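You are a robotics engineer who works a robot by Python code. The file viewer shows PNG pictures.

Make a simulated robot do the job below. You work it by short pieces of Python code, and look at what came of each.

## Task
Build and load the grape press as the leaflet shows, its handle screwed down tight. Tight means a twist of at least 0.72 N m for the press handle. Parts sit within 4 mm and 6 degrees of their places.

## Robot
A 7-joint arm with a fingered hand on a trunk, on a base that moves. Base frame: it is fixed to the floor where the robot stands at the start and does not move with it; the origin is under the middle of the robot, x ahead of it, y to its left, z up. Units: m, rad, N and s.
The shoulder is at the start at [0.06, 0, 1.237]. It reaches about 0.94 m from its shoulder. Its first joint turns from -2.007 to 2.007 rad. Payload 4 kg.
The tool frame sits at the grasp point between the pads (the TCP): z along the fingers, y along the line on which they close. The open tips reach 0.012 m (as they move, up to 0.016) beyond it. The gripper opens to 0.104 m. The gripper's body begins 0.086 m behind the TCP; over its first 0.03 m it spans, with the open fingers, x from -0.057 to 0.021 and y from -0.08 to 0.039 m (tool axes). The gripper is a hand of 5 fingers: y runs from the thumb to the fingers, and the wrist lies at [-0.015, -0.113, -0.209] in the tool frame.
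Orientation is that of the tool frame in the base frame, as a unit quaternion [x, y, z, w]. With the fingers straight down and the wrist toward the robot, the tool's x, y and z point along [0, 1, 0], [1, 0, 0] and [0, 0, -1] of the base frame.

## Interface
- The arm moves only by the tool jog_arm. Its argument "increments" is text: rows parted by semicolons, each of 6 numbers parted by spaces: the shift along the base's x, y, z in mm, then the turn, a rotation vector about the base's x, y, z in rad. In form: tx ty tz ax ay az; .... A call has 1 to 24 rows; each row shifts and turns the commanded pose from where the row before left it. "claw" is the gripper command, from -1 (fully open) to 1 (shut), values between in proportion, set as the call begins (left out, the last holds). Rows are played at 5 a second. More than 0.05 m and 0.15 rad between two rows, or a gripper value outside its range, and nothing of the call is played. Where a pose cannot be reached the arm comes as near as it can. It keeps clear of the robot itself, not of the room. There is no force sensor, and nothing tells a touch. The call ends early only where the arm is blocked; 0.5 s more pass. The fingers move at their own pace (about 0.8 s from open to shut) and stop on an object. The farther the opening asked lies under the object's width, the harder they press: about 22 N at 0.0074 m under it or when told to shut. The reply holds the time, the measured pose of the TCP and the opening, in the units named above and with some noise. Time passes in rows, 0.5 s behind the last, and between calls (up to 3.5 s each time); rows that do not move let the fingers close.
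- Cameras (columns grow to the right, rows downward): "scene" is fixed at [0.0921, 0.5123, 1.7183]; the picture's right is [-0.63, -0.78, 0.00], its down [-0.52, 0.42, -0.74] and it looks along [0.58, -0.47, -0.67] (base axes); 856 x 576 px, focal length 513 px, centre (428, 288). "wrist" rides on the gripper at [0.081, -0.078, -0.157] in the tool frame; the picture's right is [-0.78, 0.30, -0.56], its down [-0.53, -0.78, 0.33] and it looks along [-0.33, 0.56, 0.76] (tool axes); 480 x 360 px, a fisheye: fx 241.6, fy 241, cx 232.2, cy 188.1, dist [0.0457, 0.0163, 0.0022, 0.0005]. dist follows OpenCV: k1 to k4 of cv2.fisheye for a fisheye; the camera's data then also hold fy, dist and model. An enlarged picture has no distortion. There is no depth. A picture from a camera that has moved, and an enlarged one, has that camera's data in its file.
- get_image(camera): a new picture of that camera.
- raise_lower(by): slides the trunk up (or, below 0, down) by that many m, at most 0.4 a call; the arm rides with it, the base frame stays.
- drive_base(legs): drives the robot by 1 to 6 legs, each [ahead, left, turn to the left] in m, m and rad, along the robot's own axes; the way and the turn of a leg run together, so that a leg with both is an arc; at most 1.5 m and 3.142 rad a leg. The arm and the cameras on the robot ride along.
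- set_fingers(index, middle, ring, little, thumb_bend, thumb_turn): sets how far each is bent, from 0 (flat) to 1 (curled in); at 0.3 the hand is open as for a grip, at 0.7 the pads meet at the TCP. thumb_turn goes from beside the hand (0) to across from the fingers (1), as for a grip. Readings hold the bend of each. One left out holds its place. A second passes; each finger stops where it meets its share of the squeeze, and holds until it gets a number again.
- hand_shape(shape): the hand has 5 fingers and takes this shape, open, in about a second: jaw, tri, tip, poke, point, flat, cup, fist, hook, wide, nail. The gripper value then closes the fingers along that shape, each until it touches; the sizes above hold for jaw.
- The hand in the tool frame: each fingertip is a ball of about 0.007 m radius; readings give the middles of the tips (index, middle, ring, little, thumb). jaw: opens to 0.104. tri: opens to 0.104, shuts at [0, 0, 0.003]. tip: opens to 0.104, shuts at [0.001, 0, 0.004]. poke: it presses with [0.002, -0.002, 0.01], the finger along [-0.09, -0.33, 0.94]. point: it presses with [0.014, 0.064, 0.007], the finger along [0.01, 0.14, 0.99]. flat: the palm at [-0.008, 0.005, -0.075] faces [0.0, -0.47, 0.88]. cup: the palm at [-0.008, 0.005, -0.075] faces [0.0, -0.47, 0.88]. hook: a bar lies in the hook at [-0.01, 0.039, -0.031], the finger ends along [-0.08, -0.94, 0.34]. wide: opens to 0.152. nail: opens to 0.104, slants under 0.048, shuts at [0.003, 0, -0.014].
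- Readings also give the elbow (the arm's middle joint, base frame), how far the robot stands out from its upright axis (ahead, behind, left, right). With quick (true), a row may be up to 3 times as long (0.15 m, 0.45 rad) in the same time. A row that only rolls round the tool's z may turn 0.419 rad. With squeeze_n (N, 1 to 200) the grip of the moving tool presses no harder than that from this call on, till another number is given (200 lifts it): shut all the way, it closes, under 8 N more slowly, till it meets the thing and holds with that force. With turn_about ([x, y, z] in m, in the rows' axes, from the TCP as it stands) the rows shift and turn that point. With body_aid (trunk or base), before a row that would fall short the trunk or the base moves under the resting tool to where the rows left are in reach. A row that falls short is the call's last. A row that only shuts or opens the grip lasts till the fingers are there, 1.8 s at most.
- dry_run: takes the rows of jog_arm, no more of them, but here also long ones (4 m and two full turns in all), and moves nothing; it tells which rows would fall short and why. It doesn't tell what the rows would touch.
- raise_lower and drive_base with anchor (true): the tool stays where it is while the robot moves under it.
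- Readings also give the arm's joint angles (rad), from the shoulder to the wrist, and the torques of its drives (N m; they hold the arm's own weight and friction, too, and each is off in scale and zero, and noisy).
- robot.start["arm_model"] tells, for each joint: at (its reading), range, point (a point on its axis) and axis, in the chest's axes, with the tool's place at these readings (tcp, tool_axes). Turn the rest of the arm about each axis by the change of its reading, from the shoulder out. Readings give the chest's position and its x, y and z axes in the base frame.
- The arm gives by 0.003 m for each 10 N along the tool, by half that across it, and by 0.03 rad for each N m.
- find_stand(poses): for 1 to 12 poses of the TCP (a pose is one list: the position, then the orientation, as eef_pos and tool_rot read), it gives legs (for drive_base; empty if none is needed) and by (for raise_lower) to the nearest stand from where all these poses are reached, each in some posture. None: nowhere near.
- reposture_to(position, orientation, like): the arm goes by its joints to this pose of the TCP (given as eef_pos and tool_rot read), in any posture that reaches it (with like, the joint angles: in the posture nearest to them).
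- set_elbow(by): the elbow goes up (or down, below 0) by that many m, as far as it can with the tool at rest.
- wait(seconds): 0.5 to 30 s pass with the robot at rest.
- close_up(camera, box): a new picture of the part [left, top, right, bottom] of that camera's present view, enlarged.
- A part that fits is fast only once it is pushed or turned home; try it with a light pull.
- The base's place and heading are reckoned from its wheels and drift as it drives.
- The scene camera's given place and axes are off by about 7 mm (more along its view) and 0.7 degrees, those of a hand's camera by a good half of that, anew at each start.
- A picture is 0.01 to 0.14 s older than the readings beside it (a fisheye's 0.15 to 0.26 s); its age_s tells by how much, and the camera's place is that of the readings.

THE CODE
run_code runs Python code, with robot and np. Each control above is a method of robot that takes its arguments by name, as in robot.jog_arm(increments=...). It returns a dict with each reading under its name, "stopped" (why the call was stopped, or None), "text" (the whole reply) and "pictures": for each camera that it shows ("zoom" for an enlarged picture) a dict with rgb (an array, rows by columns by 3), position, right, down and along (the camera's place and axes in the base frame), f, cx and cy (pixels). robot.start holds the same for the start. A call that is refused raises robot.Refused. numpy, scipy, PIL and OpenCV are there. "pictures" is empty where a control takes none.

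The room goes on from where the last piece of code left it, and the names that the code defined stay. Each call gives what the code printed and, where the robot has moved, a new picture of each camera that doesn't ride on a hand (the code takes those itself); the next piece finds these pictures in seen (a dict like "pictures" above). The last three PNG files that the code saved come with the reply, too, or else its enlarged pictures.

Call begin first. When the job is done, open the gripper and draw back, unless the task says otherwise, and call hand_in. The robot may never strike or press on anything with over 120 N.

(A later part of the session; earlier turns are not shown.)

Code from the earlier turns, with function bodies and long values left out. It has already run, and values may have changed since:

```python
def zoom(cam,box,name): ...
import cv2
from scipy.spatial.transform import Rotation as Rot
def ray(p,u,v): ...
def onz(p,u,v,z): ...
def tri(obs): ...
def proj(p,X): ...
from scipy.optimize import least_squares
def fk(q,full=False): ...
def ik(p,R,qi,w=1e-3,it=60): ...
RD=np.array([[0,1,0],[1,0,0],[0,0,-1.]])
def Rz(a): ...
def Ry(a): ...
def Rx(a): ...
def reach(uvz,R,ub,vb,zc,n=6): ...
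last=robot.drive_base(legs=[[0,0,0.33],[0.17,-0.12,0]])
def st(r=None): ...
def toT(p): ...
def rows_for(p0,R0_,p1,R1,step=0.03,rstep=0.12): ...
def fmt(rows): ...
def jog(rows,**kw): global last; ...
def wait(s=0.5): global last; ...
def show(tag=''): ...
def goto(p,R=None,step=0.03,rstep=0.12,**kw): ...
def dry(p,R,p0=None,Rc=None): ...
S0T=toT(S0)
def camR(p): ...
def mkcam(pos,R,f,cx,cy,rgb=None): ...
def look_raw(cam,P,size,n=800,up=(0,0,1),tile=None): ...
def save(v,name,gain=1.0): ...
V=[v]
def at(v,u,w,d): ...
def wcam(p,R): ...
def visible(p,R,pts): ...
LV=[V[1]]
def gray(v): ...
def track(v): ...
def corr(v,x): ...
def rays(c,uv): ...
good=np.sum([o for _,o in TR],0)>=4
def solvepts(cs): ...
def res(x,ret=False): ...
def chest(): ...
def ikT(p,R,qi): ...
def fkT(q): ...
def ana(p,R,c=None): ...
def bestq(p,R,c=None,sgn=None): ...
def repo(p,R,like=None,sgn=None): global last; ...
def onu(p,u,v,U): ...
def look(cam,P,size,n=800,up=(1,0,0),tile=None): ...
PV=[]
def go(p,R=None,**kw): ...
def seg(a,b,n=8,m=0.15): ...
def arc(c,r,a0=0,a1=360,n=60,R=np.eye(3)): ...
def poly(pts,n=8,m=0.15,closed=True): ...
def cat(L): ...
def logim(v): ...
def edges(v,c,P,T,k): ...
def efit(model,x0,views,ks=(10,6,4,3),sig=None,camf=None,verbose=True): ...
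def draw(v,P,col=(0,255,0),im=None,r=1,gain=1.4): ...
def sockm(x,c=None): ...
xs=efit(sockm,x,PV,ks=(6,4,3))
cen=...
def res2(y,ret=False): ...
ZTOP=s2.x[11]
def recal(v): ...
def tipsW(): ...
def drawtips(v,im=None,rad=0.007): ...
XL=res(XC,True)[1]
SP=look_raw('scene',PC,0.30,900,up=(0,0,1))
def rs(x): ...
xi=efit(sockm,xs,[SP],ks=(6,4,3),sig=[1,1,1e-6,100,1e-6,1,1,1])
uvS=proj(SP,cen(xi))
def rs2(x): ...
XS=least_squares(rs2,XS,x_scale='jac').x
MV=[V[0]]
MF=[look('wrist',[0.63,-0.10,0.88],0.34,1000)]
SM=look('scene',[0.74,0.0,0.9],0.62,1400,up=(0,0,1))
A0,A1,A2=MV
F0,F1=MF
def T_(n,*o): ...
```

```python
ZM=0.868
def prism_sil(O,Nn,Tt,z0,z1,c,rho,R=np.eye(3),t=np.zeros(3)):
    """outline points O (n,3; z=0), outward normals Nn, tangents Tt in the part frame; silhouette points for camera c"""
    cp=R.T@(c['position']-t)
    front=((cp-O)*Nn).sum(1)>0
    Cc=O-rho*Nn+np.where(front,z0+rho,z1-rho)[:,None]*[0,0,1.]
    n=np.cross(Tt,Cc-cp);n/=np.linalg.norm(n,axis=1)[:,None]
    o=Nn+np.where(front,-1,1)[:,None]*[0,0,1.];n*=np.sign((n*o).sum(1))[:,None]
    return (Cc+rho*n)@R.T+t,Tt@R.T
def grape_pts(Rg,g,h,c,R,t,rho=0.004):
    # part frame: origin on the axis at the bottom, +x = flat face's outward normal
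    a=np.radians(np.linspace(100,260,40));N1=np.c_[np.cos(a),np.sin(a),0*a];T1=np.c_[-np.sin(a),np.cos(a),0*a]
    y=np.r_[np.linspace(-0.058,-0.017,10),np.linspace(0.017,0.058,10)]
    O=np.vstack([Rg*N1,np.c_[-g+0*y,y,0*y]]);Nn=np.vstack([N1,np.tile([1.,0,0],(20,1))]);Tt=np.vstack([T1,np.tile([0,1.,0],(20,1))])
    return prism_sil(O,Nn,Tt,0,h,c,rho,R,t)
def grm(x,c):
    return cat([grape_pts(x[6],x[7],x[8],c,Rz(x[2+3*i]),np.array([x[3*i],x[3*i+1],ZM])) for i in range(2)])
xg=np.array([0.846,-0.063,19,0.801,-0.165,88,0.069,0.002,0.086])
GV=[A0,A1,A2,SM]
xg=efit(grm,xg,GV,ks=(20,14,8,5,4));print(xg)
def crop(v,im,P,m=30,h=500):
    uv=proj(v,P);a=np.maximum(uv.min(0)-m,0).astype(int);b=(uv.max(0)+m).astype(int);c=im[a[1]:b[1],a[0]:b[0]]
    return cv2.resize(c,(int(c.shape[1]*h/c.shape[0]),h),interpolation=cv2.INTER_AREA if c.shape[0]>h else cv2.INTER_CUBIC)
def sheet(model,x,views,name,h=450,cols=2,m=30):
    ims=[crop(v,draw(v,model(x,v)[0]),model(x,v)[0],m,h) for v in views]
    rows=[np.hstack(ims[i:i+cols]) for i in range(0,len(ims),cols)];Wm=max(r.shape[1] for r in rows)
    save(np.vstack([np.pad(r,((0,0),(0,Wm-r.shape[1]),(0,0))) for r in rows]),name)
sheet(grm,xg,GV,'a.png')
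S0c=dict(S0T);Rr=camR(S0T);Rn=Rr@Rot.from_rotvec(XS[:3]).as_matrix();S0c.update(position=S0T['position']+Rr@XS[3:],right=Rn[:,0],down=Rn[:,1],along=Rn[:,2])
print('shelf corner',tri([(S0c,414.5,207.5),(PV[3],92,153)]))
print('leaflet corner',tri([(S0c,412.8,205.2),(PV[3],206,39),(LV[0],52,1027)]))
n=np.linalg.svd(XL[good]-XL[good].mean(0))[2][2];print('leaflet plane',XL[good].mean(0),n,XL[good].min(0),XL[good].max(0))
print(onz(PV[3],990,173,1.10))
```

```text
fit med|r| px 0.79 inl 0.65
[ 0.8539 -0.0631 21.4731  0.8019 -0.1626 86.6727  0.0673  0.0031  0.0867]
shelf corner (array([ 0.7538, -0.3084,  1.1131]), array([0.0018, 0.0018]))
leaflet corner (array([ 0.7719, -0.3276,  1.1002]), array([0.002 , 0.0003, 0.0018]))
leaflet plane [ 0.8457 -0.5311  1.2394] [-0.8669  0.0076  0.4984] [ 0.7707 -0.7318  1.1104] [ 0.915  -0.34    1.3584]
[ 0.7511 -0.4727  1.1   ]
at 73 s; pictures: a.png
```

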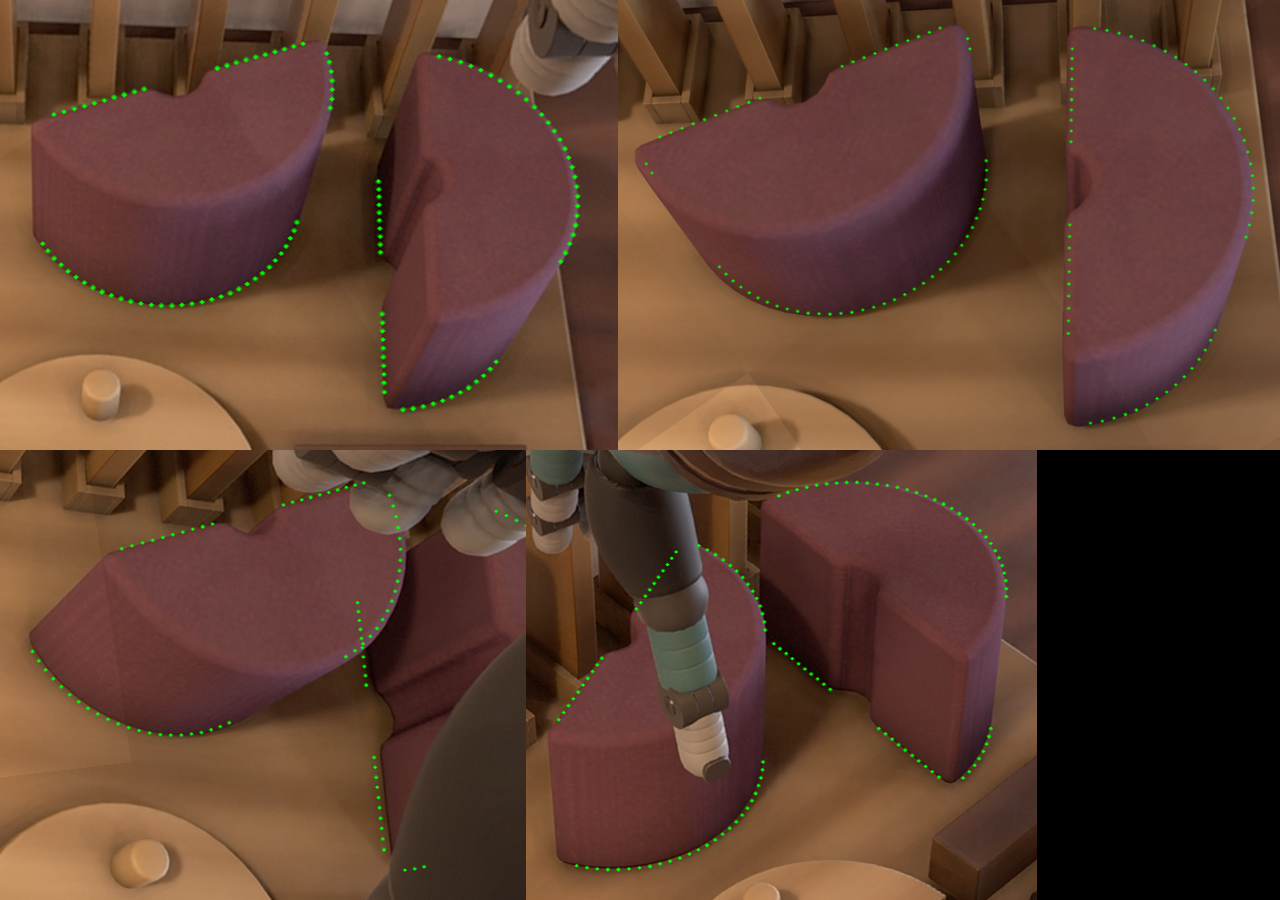

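```python
def shape(s):
    global last
    last=robot.hand_shape(shape=s);return last
def fingers(**k):
    global last
    last=robot.set_fingers(**k);return last
def claw(c,n=1,**k): return jog([np.zeros(6)]*n,claw=c,**k)
def hand(t=''): print(t,'w',last['gripper_width'],'bend',last['bend'],'tips',np.round(np.array(last['fingertips'])*1000).astype(int).tolist())
hand('now')
claw(-1,3);hand('jaw open')
for c in(-0.5,0,0.4,0.6,0.8,1): claw(c,4);hand(c)
shape('wide');hand('wide')
for c in(-1,-0.85,-0.7,-0.5): claw(c,4);hand(c)
claw(-1,4)
print(last['text'])
```

```text
now w 0.0986 bend [0.3, 0.3, 0.3, 0.31, 0.34, 0.97] tips [[6, 58, 2], [-11, 59, 4], [-28, 60, 1], [-43, 57, -19], [0, -60, 1]]
jaw open w 0.0986 bend [0.3, 0.3, 0.3, 0.31, 0.34, 0.97] tips [[6, 58, 2], [-11, 59, 4], [-28, 60, 1], [-43, 57, -19], [0, -60, 1]]
-0.5 w 0.079 bend [0.4, 0.4, 0.4, 0.43, 0.39, 0.99] tips [[6, 45, 4], [-11, 46, 5], [-28, 47, 0], [-42, 45, -13], [0, -46, 3]]
0 w 0.052 bend [0.5, 0.5, 0.5, 0.5, 0.51, 1.0] tips [[6, 33, 5], [-11, 33, 4], [-26, 34, 0], [-42, 36, -12], [1, -33, 3]]
0.4 w 0.0312 bend [0.59, 0.58, 0.58, 0.58, 0.58, 1.0] tips [[6, 22, 3], [-11, 24, 3], [-27, 23, 0], [-43, 25, -12], [0, -24, 2]]
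0.6 w 0.0209 bend [0.62, 0.62, 0.62, 0.61, 0.61, 1.0] tips [[6, 17, 4], [-11, 18, 4], [-27, 18, 0], [-43, 21, -12], [0, -19, 4]]
0.8 w 0.0097 bend [0.67, 0.66, 0.66, 0.66, 0.67, 1.0] tips [[6, 12, 4], [-11, 12, 4], [-27, 13, 0], [-43, 15, -12], [0, -14, 3]]
1 w 0.0 bend [0.7, 0.7, 0.71, 0.71, 0.7, 1.0] tips [[3, 5, 4], [-11, 7, 4], [-27, 4, -1], [-42, 6, -12], [-4, 4, 0]]
wide w 0.1501 bend [0.15, 0.18, 0.15, 0.1, 0.09, 1.0] tips [[7, 80, -13], [-12, 79, -10], [-28, 80, -14], [-48, 72, -31], [-1, -80, -12]]
-1 w 0.1518 bend [0.15, 0.16, 0.13, 0.0, 0.0, 1.0] tips [[5, 82, -14], [-11, 82, -12], [-27, 84, -18], [-47, 78, -38], [0, -84, -15]]
-0.85 w 0.1404 bend [0.19, 0.19, 0.17, 0.05, 0.0, 1.0] tips [[6, 78, -9], [-11, 78, -7], [-26, 78, -12], [-44, 74, -33], [1, -78, -9]]
-0.7 w 0.13 bend [0.23, 0.23, 0.22, 0.14, 0.0, 1.0] tips [[6, 71, -5], [-11, 72, -3], [-28, 72, -7], [-43, 70, -28], [1, -72, -6]]
-0.5 w 0.1146 bend [0.3, 0.28, 0.26, 0.24, 0.38, 0.97] tips [[6, 62, 0], [-11, 64, 1], [-27, 65, -3], [-43, 62, -23], [0, -62, 0]]
time: 90.8
eef_pos: [0.6424, 0.2823, 1.1393]
tool_rot: [0.714, 0.7, -0.002, -0.002]
gripper_width: 0.1516
shape: wide
bend: [0.15, 0.16, 0.13, 0.01, 0.0, 1.0]
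fingertips: [[0.0059, 0.0819, -0.0136], [-0.011, 0.0826, -0.0126], [-0.0268, 0.0832, -0.0166], [-0.0446, 0.0763, -0.0356], [0.0, -0.084, -0.0156]]
joint angles: [-0.899, 0.648, -0.497, 1.897, 2.44, -0.314, -1.593]
joint torques: [-0.92, -15.99, -2.5, -5.3, -0.28, -0.09, -0.24]
elbow: [0.3248, 0.163, 1.617]
joints allow a turn about the tool's z of: [5.236, -0.698]
trunk travel left (down, up): [-0.916, 0.074]
robot x, y, heading: [0.2027, -0.0588, 0.34]
stands out: [0.62, 0.276, 0.276, 0.276]
chest position: [0.2022, -0.0567, 1.3364]
chest axes: [[0.9421, 0.3353, -0.0012], [-0.3354, 0.9421, -0.0015], [0.0007, 0.0019, 1.0]]
at 91 s; pictures: scene
```

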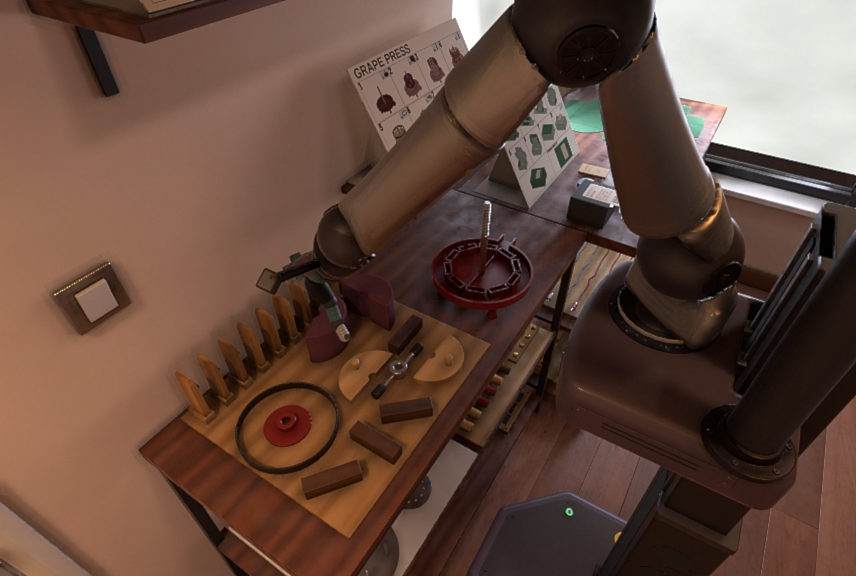

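```python
def Hd(yaw,tilt=0,pitch=0): return Rz(yaw)@RD@Ry(tilt)@Rx(pitch)
repo([0.60,0.05,1.28],Hd(42,37),sgn=1);wait()
def sideview(px=3.0):
    v=look('scene',st()[0]+st()[1]@[0,0,-0.06],0.30,800,up=-st()[1][:,2]);p,R=v['tool']
    ys=np.arange(-110,110,1/px)/1000;zs=np.arange(-150,25,1/px)/1000
    Y,Z=np.meshgrid(ys,zs);P=p+np.stack([0*Y+0.003,Y,Z],-1).reshape(-1,3)@R.T
    uv=proj(v,P).reshape(*Y.shape,2).astype('f4');im=cv2.remap((255*(v['rgb']/255.)**(1/1.6)).astype('u1'),uv[...,0],uv[...,1],cv2.INTER_LINEAR)
    ov=im.copy()
    for y in range(-100,101,20):cv2.line(ov,(int((y+110)*px),0),(int((y+110)*px),im.shape[0]),(0,255,255),1);cv2.putText(im,str(y),(int((y+110)*px)+2,12),0,0.4,(255,255,0),1)
    for z in range(-140,21,20):cv2.line(ov,(0,int((z+150)*px)),(im.shape[1],int((z+150)*px)),(0,255,255),1);cv2.putText(im,str(z),(2,int((z+150)*px)-2),0,0.4,(255,255,0),1)
    im=cv2.addWeighted(im,0.7,ov,0.3,0)
    for t in v['tips'][[0,4]]:cv2.circle(im,(int((t[1]*1000+110)*px),int((t[2]*1000+150)*px)),int(7*px),(0,255,0),1)
    return im
ims=[sideview()]
claw(-0.65,4);hand();ims.append(sideview())
shape('jaw');claw(0.8,4);hand();ims.append(sideview())
claw(0.4,4);hand();ims.append(sideview())
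save(np.vstack([np.hstack(ims[:2]),np.hstack(ims[2:])]),'a.png')
ims=[]
for sname,c in(('tri',0.8),('tip',0.8),('nail',0.8),('nail',0.4)):
    shape(sname);claw(c,4);hand(sname);ims.append(sideview())
save(np.vstack([np.hstack(ims[:2]),np.hstack(ims[2:])]),'b.png')
```

```text
repo p [0.6001 0.0494 1.2799] w 0.1516 q [ 0.044  0.325  0.005  1.962  1.075  1.049 -1.203]
 w 0.1252 bend [0.25, 0.24, 0.23, 0.16, 0.0, 1.0] tips [[6, 69, -4], [-11, 71, -2], [-27, 70, -7], [-42, 66, -26], [0, -70, -4]]
 w 0.0089 bend [0.67, 0.66, 0.66, 0.66, 0.67, 1.0] tips [[6, 12, 4], [-12, 11, 4], [-28, 13, 0], [-42, 14, -12], [0, -14, 3]]
 w 0.0307 bend [0.58, 0.58, 0.58, 0.58, 0.58, 1.0] tips [[6, 23, 3], [-12, 23, 4], [-28, 22, 0], [-42, 26, -11], [0, -24, 3]]
tri w 0.0087 bend [0.65, 0.66, 0.95, 0.96, 0.67, 1.0] tips [[9, 12, 5], [-9, 12, 4], [-26, -7, -55], [-36, -8, -61], [0, -13, 2]]
tip w 0.0092 bend [0.65, 0.93, 0.95, 0.96, 0.66, 1.0] tips [[1, 12, 4], [-9, -4, -47], [-25, -7, -55], [-37, -8, -62], [1, -14, 4]]
nail w 0.0111 bend [0.74, 0.93, 0.95, 0.96, 0.5, 1.0] tips [[4, 11, -14], [-9, -3, -46], [-25, -7, -55], [-36, -7, -62], [3, -14, -15]]
nail w 0.0321 bend [0.7, 0.93, 0.95, 0.96, 0.5, 1.0] tips [[2, 23, -14], [-9, -3, -46], [-23, -7, -55], [-36, -7, -62], [2, -24, -16]]
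at 114 s; pictures: scene, a.png, b.png
```

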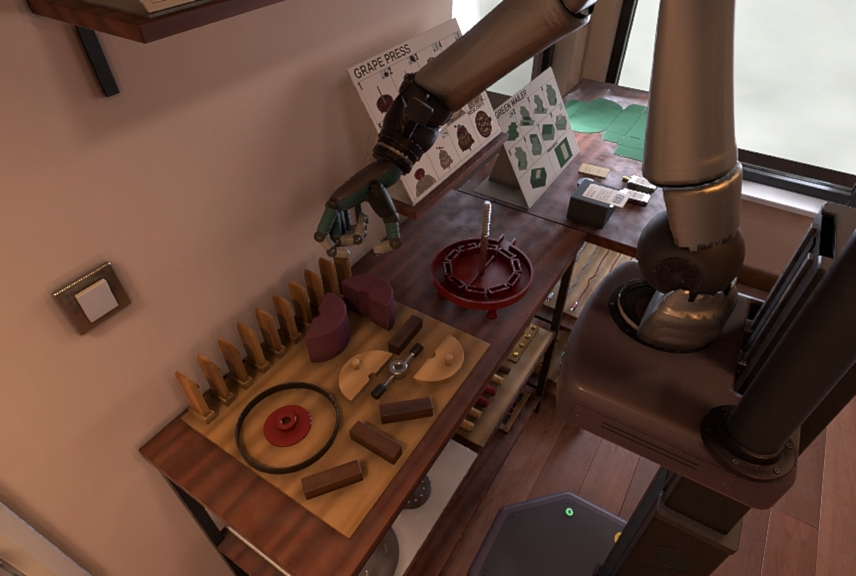

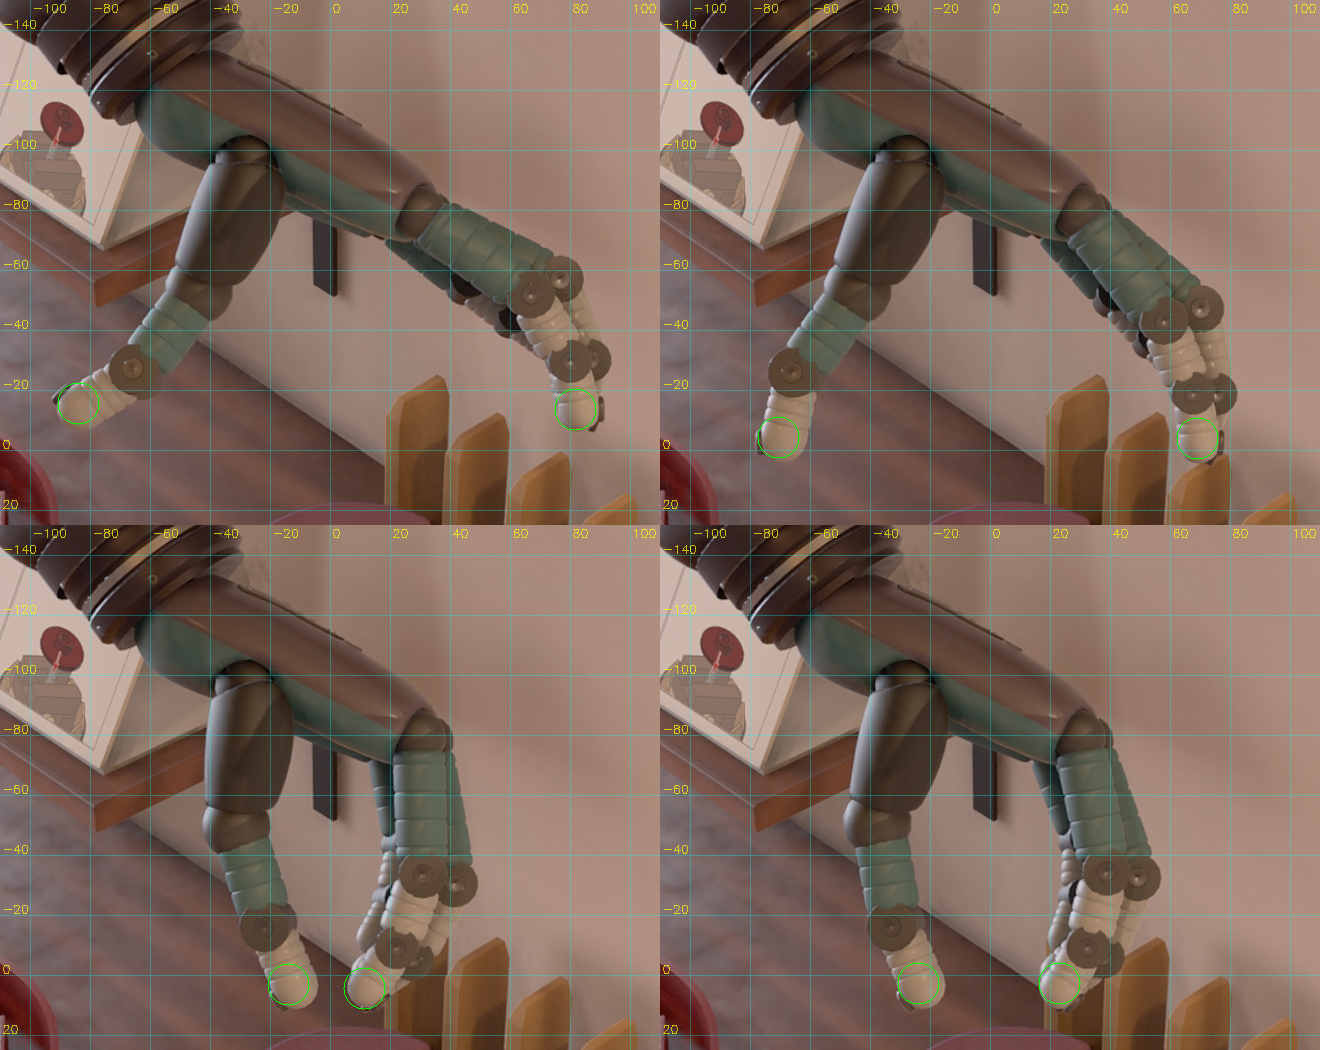

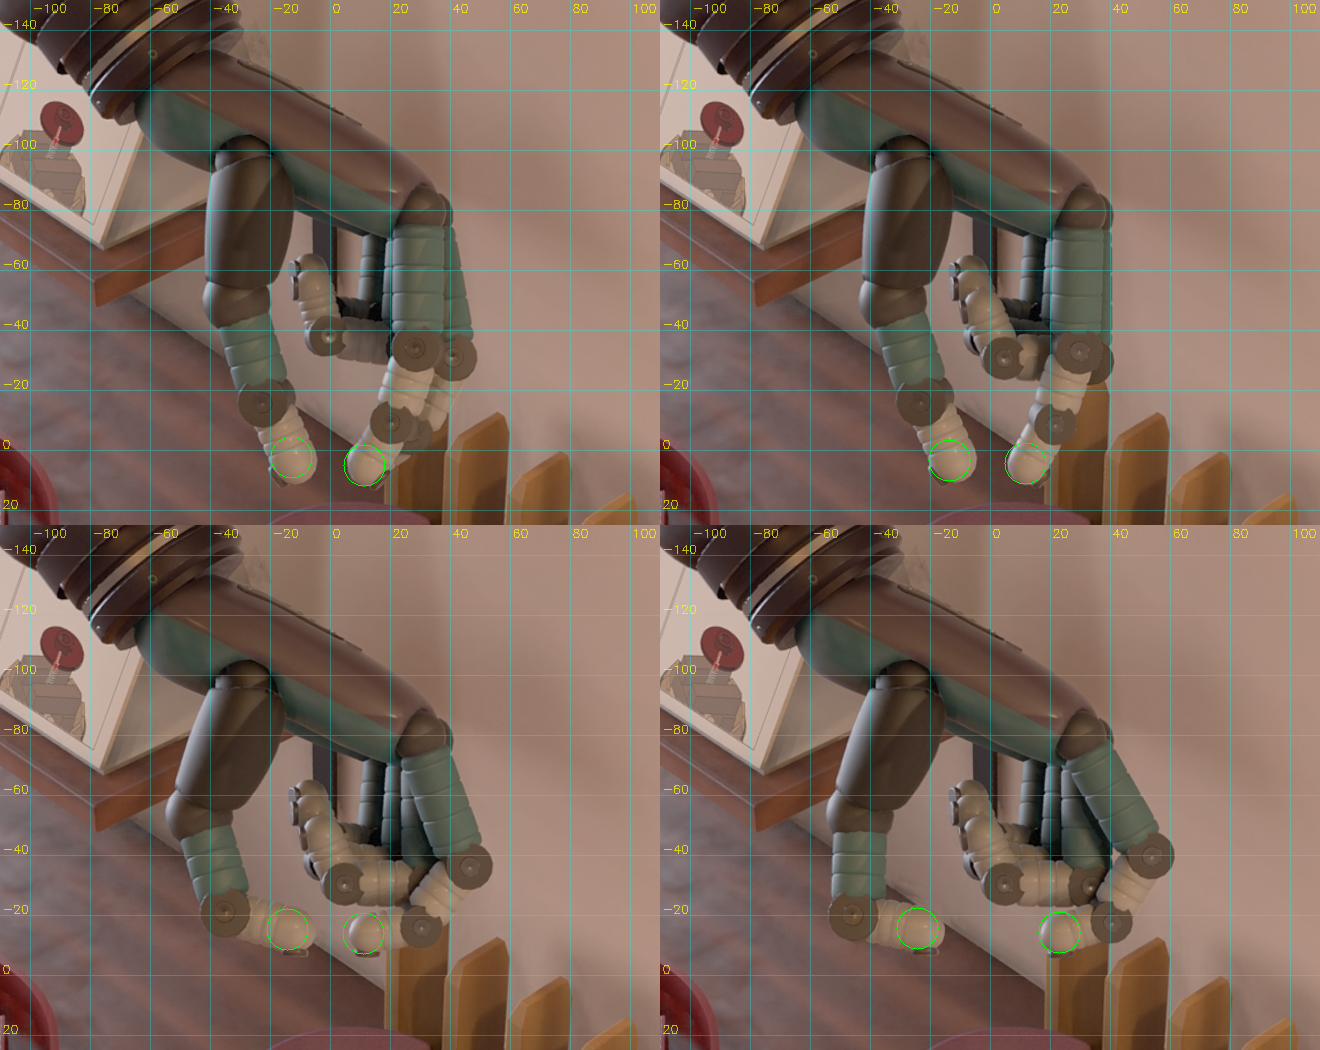

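```python
shape('wide');claw(-0.9,4);hand()
def pose_of(x):return Rz(x[2]),np.array([x[0],x[1],ZM])
Rg,tg=pose_of(xg[3:6])
Rh=Hd(xg[5]-90,12)
pg=tg+Rg@[-0.024,0,0.0867-0.017]-0.002*Rh[:,1]
print(pg,Rh)
repo(pg+[-0.03,0,0.17],Rh,sgn=1)
go(pg+[0,0,0.075],Rh);wait();show()
v=look('wrist',tg+[0,-0.02,0.06],0.24,900);vs=look('scene',tg+[0,0,0.08],0.30,800,up=(0,0,1))
gm1=lambda x,c:grape_pts(0.0675,0.003,0.0867,c,Rz(x[2]),np.array([x[0],x[1],ZM]))
x1=efit(gm1,xg[3:6],[v],ks=(12,8,5));print(x1)
save(drawtips(v,draw(v,gm1(x1,v)[0])),'a.png');save(vs,'b.png',1.3)
```

```text
w 0.144 bend [0.17, 0.18, 0.16, 0.03, 0.0, 1.0] tips [[6, 78, -11], [-11, 79, -10], [-28, 80, -14], [-45, 76, -35], [0, -81, -12]]
[ 0.7985 -0.1865  0.9377] [[ 0.0568  0.9983  0.0121]
 [ 0.9765 -0.058   0.2076]
 [ 0.2079  0.     -0.9781]]
repo p [ 0.7695 -0.1862  1.108 ] w 0.144 q [ 0.297  0.733  0.007  1.798  1.581  0.298 -1.639]
 p [ 0.7973 -0.1873  1.0126] w 0.144 q [ 0.248  1.007 -0.03   1.639  1.981  0.328 -2.014]
fit med|r| px 0.84 inl 0.73
[ 0.803  -0.1649 85.0568]
at 121 s; pictures: scene, a.png, b.png
```

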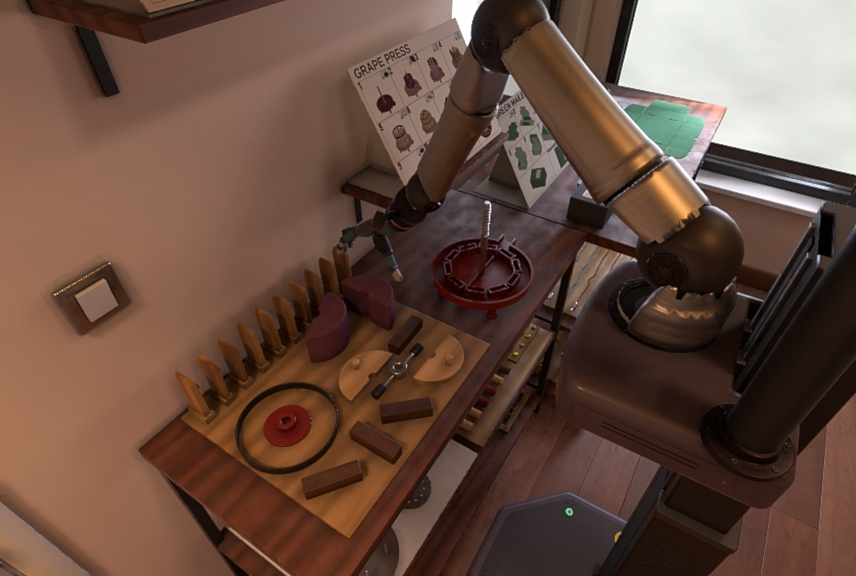

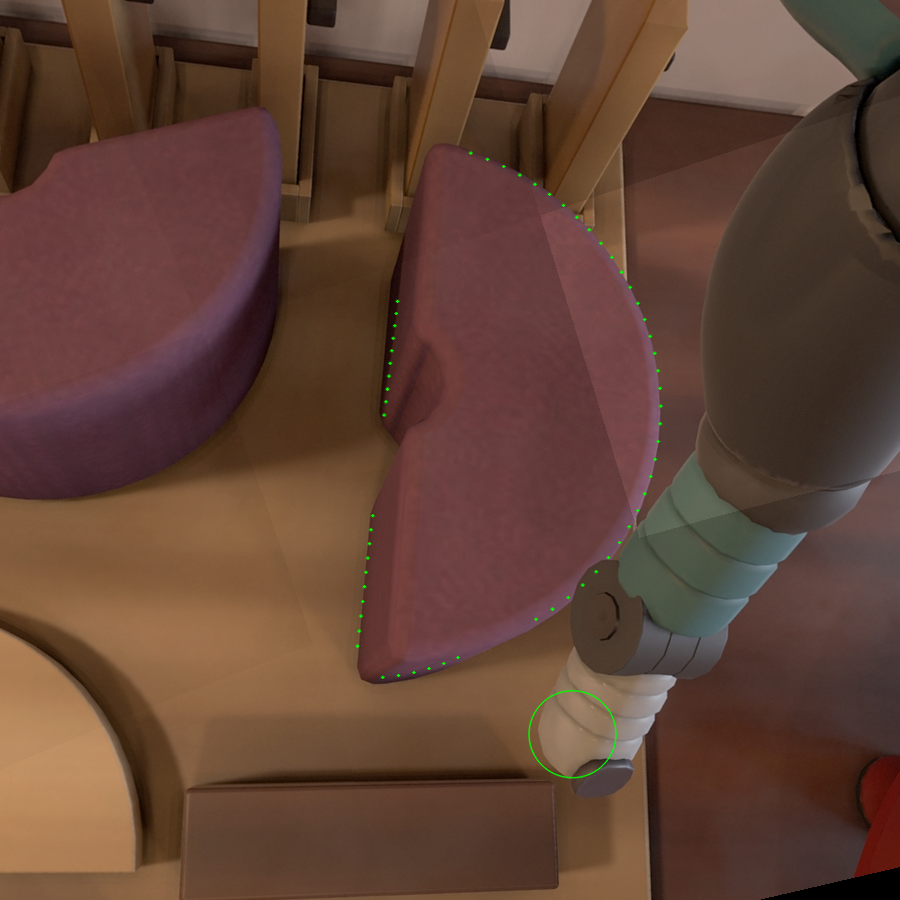

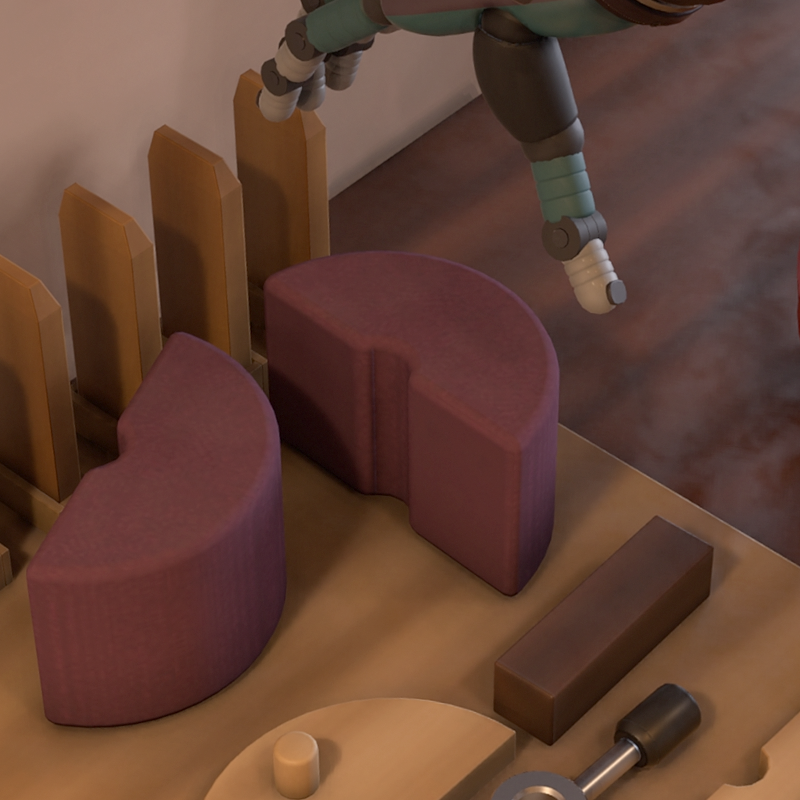

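```python
x1=np.array([0.8025,-0.164,85.8]);Rg,tg=pose_of(x1);Rh=Hd(x1[2]-90,12)
pg=tg+Rg@[-0.023,0,0.0867-0.017]-0.002*Rh[:,1]
goto(pg+[0,0,0.04],Rh,step=0.012);goto(pg,Rh,step=0.008);wait();show();print(last['joint torques'])
tau0=np.array(last['joint torques'])
v=look('wrist',tg+[0,-0.02,0.08],0.24,900);vs=look('scene',tg+[0,0,0.08],0.26,800,up=(0,0,1))
print(efit(gm1,x1,[v,vs],ks=(12,8,5)))
save(drawtips(v),'a.png');save(vs,'b.png',1.3)
```

```text
p [ 0.8001 -0.1855  0.9386] w 0.144 q [ 0.185  1.203 -0.105  1.539  2.201  0.408 -2.168]
[-0.54, -22.31, -0.3, -4.0, 0.25, 0.54, -0.27]
fit med|r| px 0.84 inl 0.52
[ 0.8031 -0.1639 86.5839]
at 124 s; pictures: scene, a.png, b.png
```

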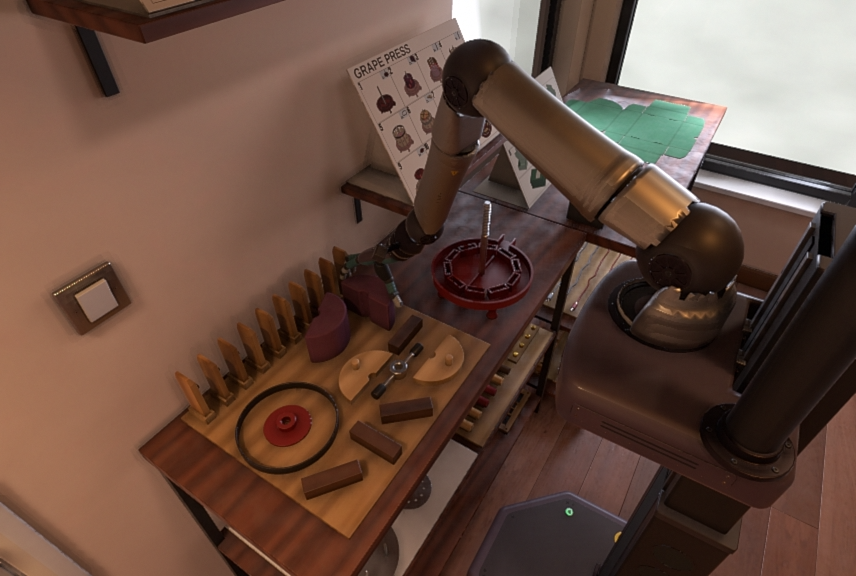

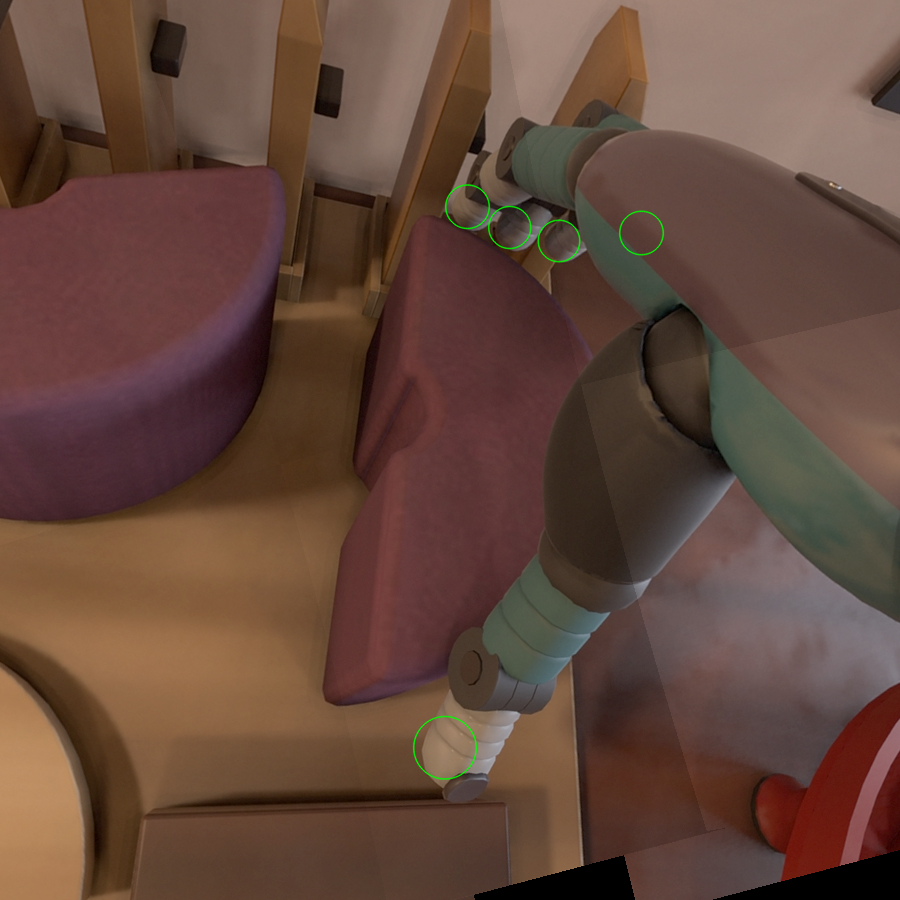

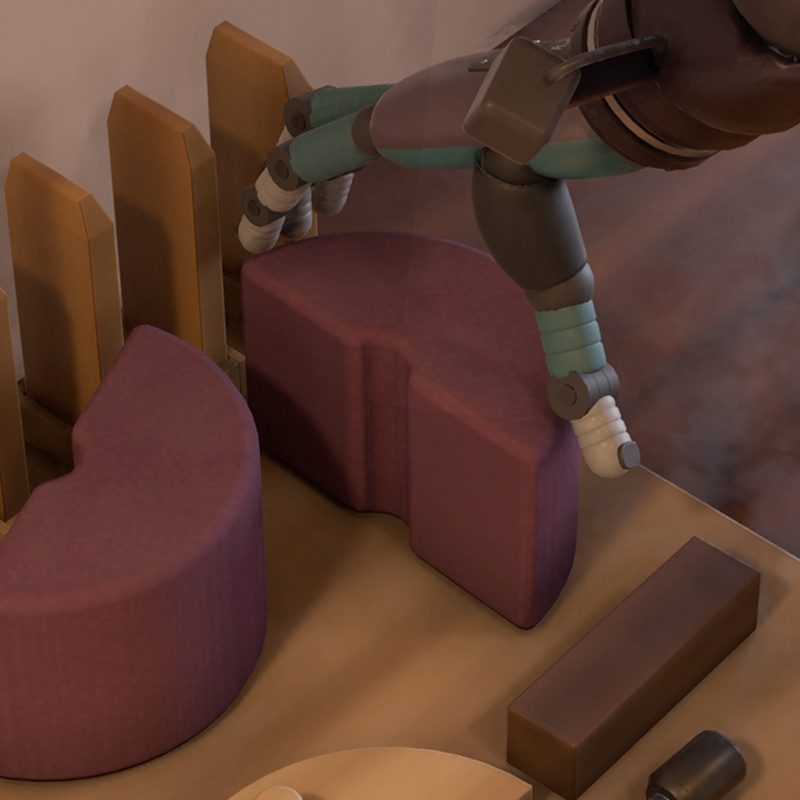

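```python
claw(-0.8,2);hand()
goto(st()[0]+[0,0,-0.004],Rh,step=0.002);show()
for c in(-0.7,-0.6,-0.48): claw(c,3);hand(c)
show()
goto(st()[0]+[0,0,0.015],Rh,step=0.004);wait(1);show();hand();print(np.array(last['joint torques'])-tau0)
def gm6(x,c):return grape_pts(0.0675,0.003,0.0867,c,Rot.from_rotvec(np.radians([x[4],x[5],0])).as_matrix()@Rz(x[3]),x[:3])
v=look('wrist',tg+[0,-0.02,0.09],0.24,900);vs=look('scene',tg+[0,0,0.08],0.26,800,up=(0,0,1))
x6=efit(gm6,[x1[0],x1[1],ZM+0.015,x1[2],0,0],[v,vs],ks=(16,12,8,5));print(x6)
save(drawtips(v,draw(v,gm6(x6,v)[0])),'a.png');save(draw(vs,gm6(x6,vs)[0]),'b.png')
```

```text
w 0.1339 bend [0.21, 0.22, 0.23, 0.18, 0.0, 1.0] tips [[5, 74, -7], [-11, 73, -6], [-27, 71, -5], [-44, 67, -26], [0, -72, -6]]
 p [ 0.7988 -0.1865  0.9337] w 0.1359 q [ 0.192  1.215 -0.103  1.532  2.199  0.415 -2.164]
-0.7 w 0.13 bend [0.21, 0.25, 0.24, 0.17, 0.0, 1.0] tips [[6, 74, -7], [-11, 69, -4], [-27, 70, -5], [-43, 67, -26], [-2, -67, -4]]
-0.6 w 0.1271 bend [0.23, 0.27, 0.25, 0.23, 0.01, 1.0] tips [[6, 72, -6], [-11, 66, -2], [-28, 67, -4], [-42, 64, -24], [-1, -67, -3]]
-0.48 w 0.1251 bend [0.23, 0.27, 0.27, 0.24, 0.01, 0.99] tips [[6, 72, -6], [-12, 64, 0], [-27, 65, -1], [-43, 62, -23], [-1, -67, -3]]
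 p [ 0.7997 -0.1877  0.936 ] w 0.1251 q [ 0.19   1.213 -0.105  1.534  2.204  0.424 -2.171]
 p [ 0.7992 -0.1877  0.9482] w 0.1232 q [ 0.195  1.173 -0.094  1.555  2.157  0.393 -2.133]
 w 0.1232 bend [0.23, 0.28, 0.27, 0.24, 0.04, 0.98] tips [[6, 72, -5], [-11, 64, -1], [-27, 65, -1], [-43, 62, -23], [-2, -67, -3]]
[ 0.19 -3.36  0.15 -1.46  0.18  0.53  0.1 ]
fit med|r| px 0.82 inl 0.55
[ 0.801  -0.162   0.8797 86.6808  7.9208  0.1316]
at 132 s; pictures: scene, a.png, b.png
```

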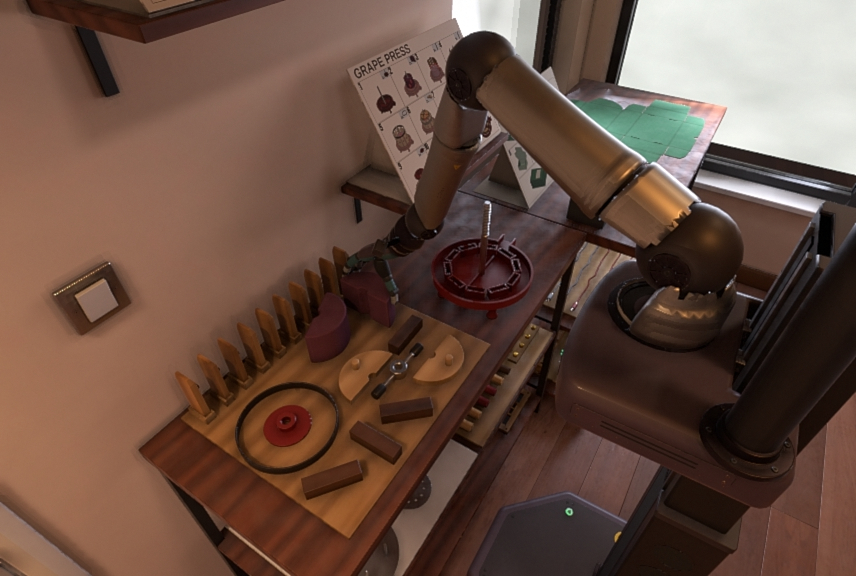

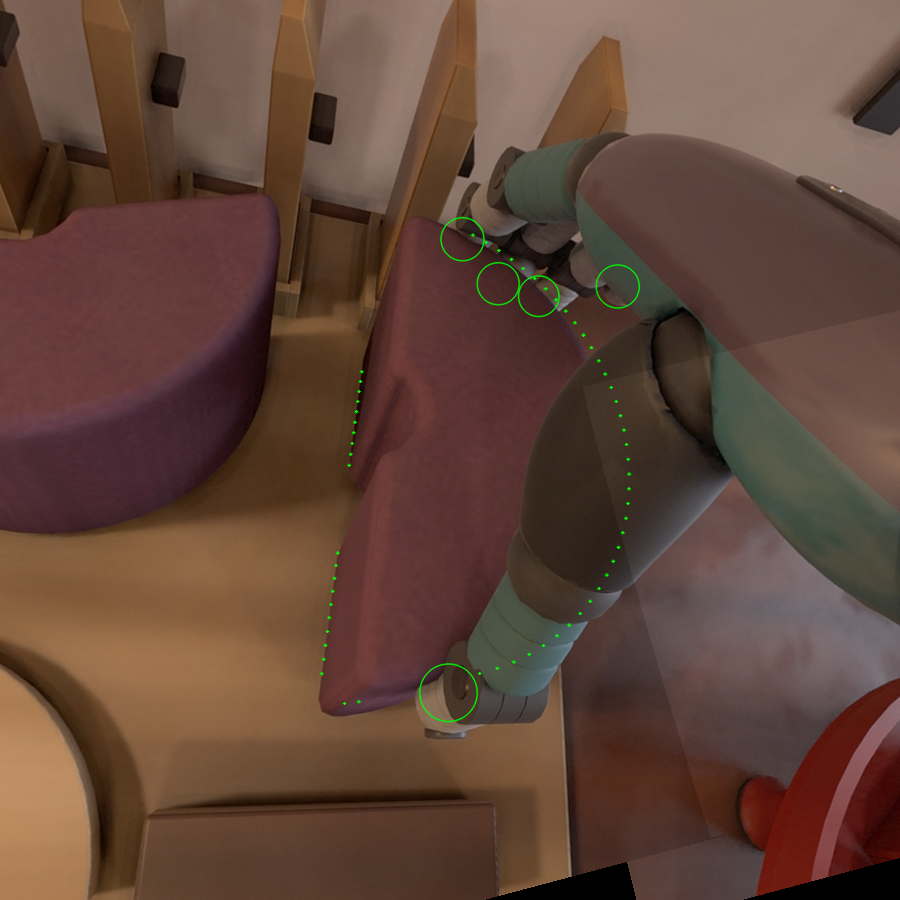

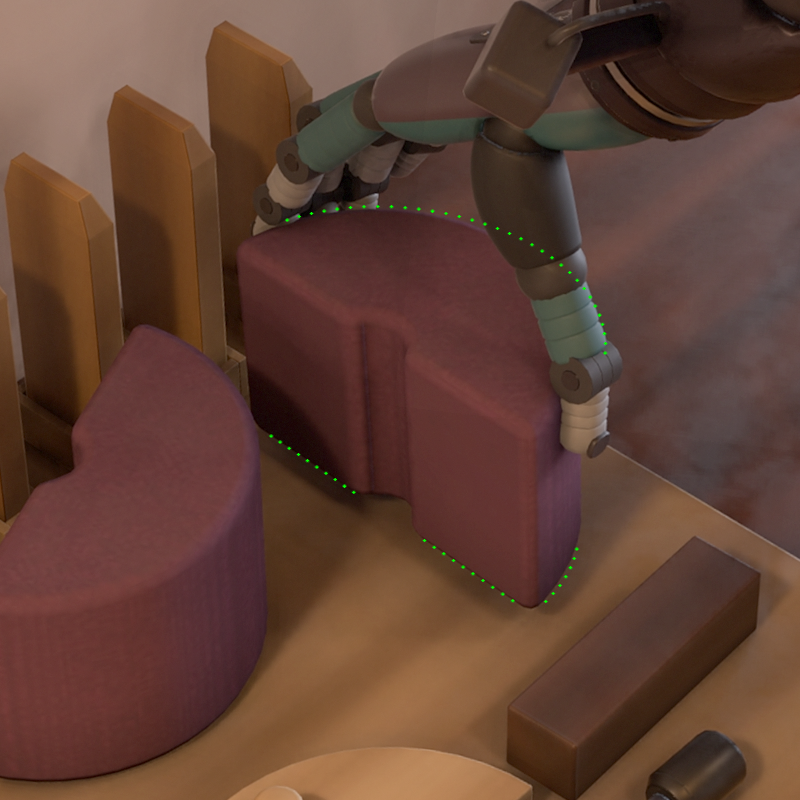

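```python
def purple(v):
    if 'pm' not in v:
        a=cv2.GaussianBlur(v['rgb'].astype('f4'),(0,0),1.5);s=a.sum(2)+1
        v['pm']=((a[...,2]-a[...,1])/s>0.004)&((a[...,0]-a[...,1])/s>0.08)
    return v['pm']
def grape_full(c,R,t,Rg=0.0675,g=0.003,h=0.0867,rho=0.004):
    P,T=grape_pts(Rg,g,h,c,R,t);L=[(P,T)];cp=R.T@(c['position']-t)
    # upright silhouettes of the convex outline
    a=np.radians(np.linspace(96.5,263.5,200));Cc=(Rg-rho)*np.c_[np.cos(a),np.sin(a)]
    d=Cc-cp[:2];d0=d.mean(0);ang=np.arctan2(d0[0]*d[:,1]-d0[1]*d[:,0],d@d0)
    for i,sg in((ang.argmax(),1),(ang.argmin(),-1)):
        n=np.array([-d[i,1],d[i,0]]);n=sg*n/np.linalg.norm(n);q=Cc[i]+rho*n
        A,B=seg([*q,0],[*q,h],12,0.1);L.append((A@R.T+t,B@R.T))
    return cat(L)
def gm6(x,c):return grape_full(c,Rot.from_rotvec(np.radians([x[4],x[5],0])).as_matrix()@Rz(x[3]),x[:3])
_edges=edges
def edges(v,c,P,T,k):
    tg,nr,w=_edges(v,c,P,T,k)
    if v.get('gate') is not None:
        m=v['gate'];h,w_=m.shape
        f=lambda q:m[np.clip(q[:,1].round().astype(int),0,h-1),np.clip(q[:,0].round().astype(int),0,w_-1)]
        w=w*(f(tg+5*nr)^f(tg-5*nr))
    return tg,nr,w
for q in(v,vs):q['gate']=purple(q)
x6=efit(gm6,[x1[0],x1[1],ZM+0.013,x1[2],0,0],[v,vs],ks=(20,16,12,8,5));print(x6)
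save(np.hstack([cv2.resize(purple(q).astype('u1')*255,(400,400)) for q in(v,vs)]),'c.png')
save(draw(v,gm6(x6,v)[0]),'a.png');save(draw(vs,gm6(x6,vs)[0]),'b.png')
```

```text
fit med|r| px 0.56 inl 0.15
[ 0.7953 -0.157   0.8888 77.0474 -3.044   1.1052]
at 132 s; pictures: c.png, a.png, b.png
```

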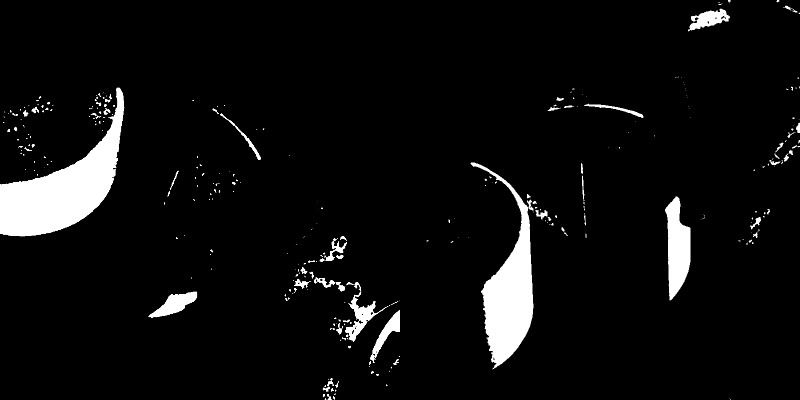

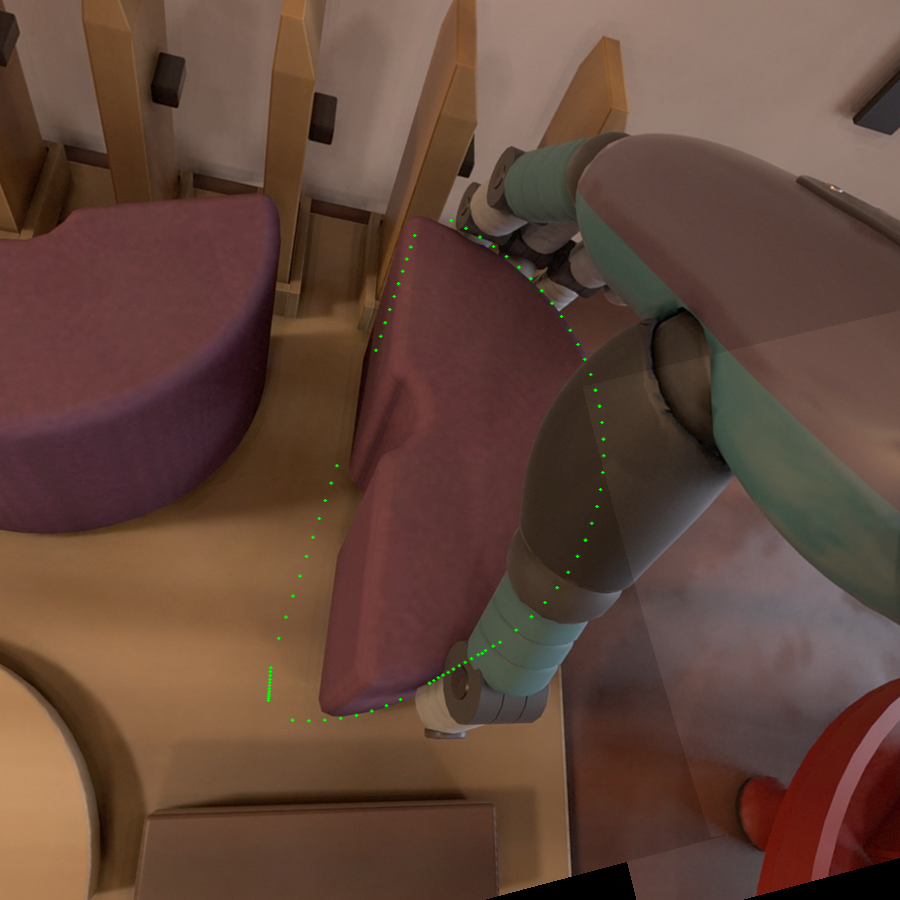

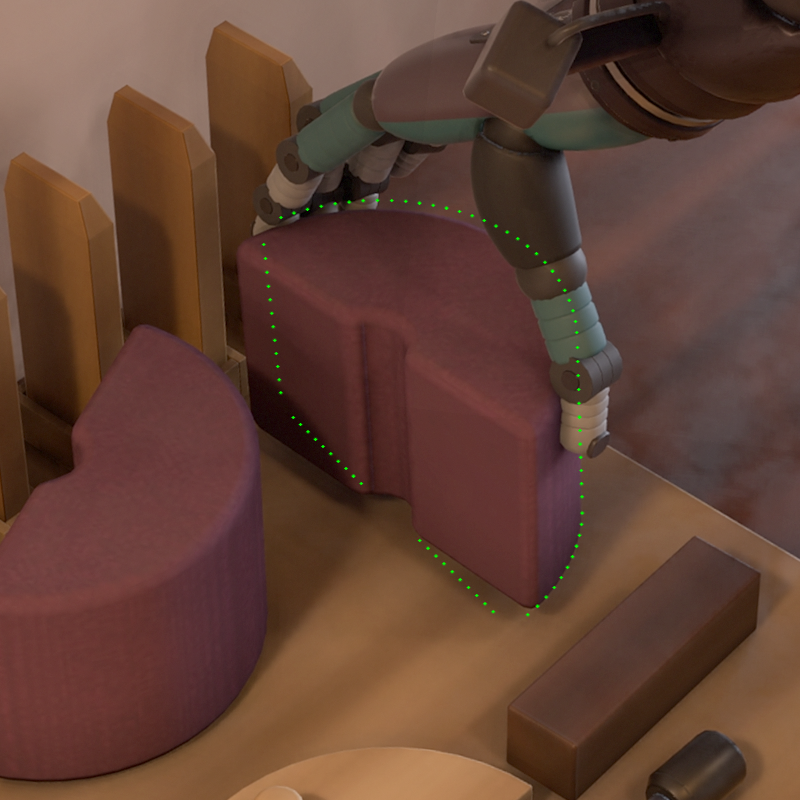

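```python
for q,pts in((v,[(450,400),(350,600),(620,350),(700,220),(600,420),(300,700),(750,600)]),(vs,[(400,280),(480,480),(270,380),(450,150),(700,400),(400,600)])):
    a=cv2.GaussianBlur(q['rgb'].astype('f4'),(0,0),2)
    for u,w in pts:c=a[w,u];print((u,w),c.round(),((c[2]-c[1])/c.sum()).round(3),((c[0]-c[1])/c.sum()).round(3))
def purple(v):
    a=cv2.GaussianBlur(v['rgb'].astype('f4'),(0,0),1.5);s=a.sum(2)+1
    return ((a[...,2]-a[...,1])/s>-0.03)&((a[...,0]-a[...,1])/s>0.16)|((a[...,2]-a[...,1])/s>0.01)&((a[...,0]-a[...,1])/s>0.1)
for q in(v,vs):q['gate']=purple(q)
x6=efit(gm6,[x1[0],x1[1],ZM+0.013,x1[2],0,0],[v,vs],ks=(16,12,8,5),sig=[.005,.005,.005,3,3,3]);print(x6)
save(np.hstack([cv2.resize(purple(q).astype('u1')*255,(400,400)) for q in(v,vs)]),'c.png')
sheet(gm6,x6,[v,vs],'a.png',600)
```

```text
(450, 400) [63. 28. 27.] -0.004 0.298
(350, 600) [66. 29. 26.] -0.017 0.311
(620, 350) [32. 22. 15.] -0.107 0.14
(700, 220) [62. 39. 34.] -0.04 0.171
(600, 420) [40. 28. 20.] -0.094 0.138
(300, 700) [106.  67.  39.] -0.133 0.185
(750, 600) [79. 68. 72.] 0.019 0.054
(400, 280) [55. 24. 23.] -0.01 0.3
(480, 480) [68. 28. 26.] -0.011 0.328
(270, 380) [25.  7.  6.] -0.041 0.47
(450, 150) [54. 31. 27.] -0.043 0.199
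(700, 400) [58. 40. 39.] -0.01 0.126
(400, 600) [102.  61.  34.] -0.14 0.207
fit med|r| px 0.57 inl 0.32
[ 0.7999 -0.1628  0.8792 86.1848 -2.8163  2.9359]
at 132 s; pictures: c.png, a.png
```

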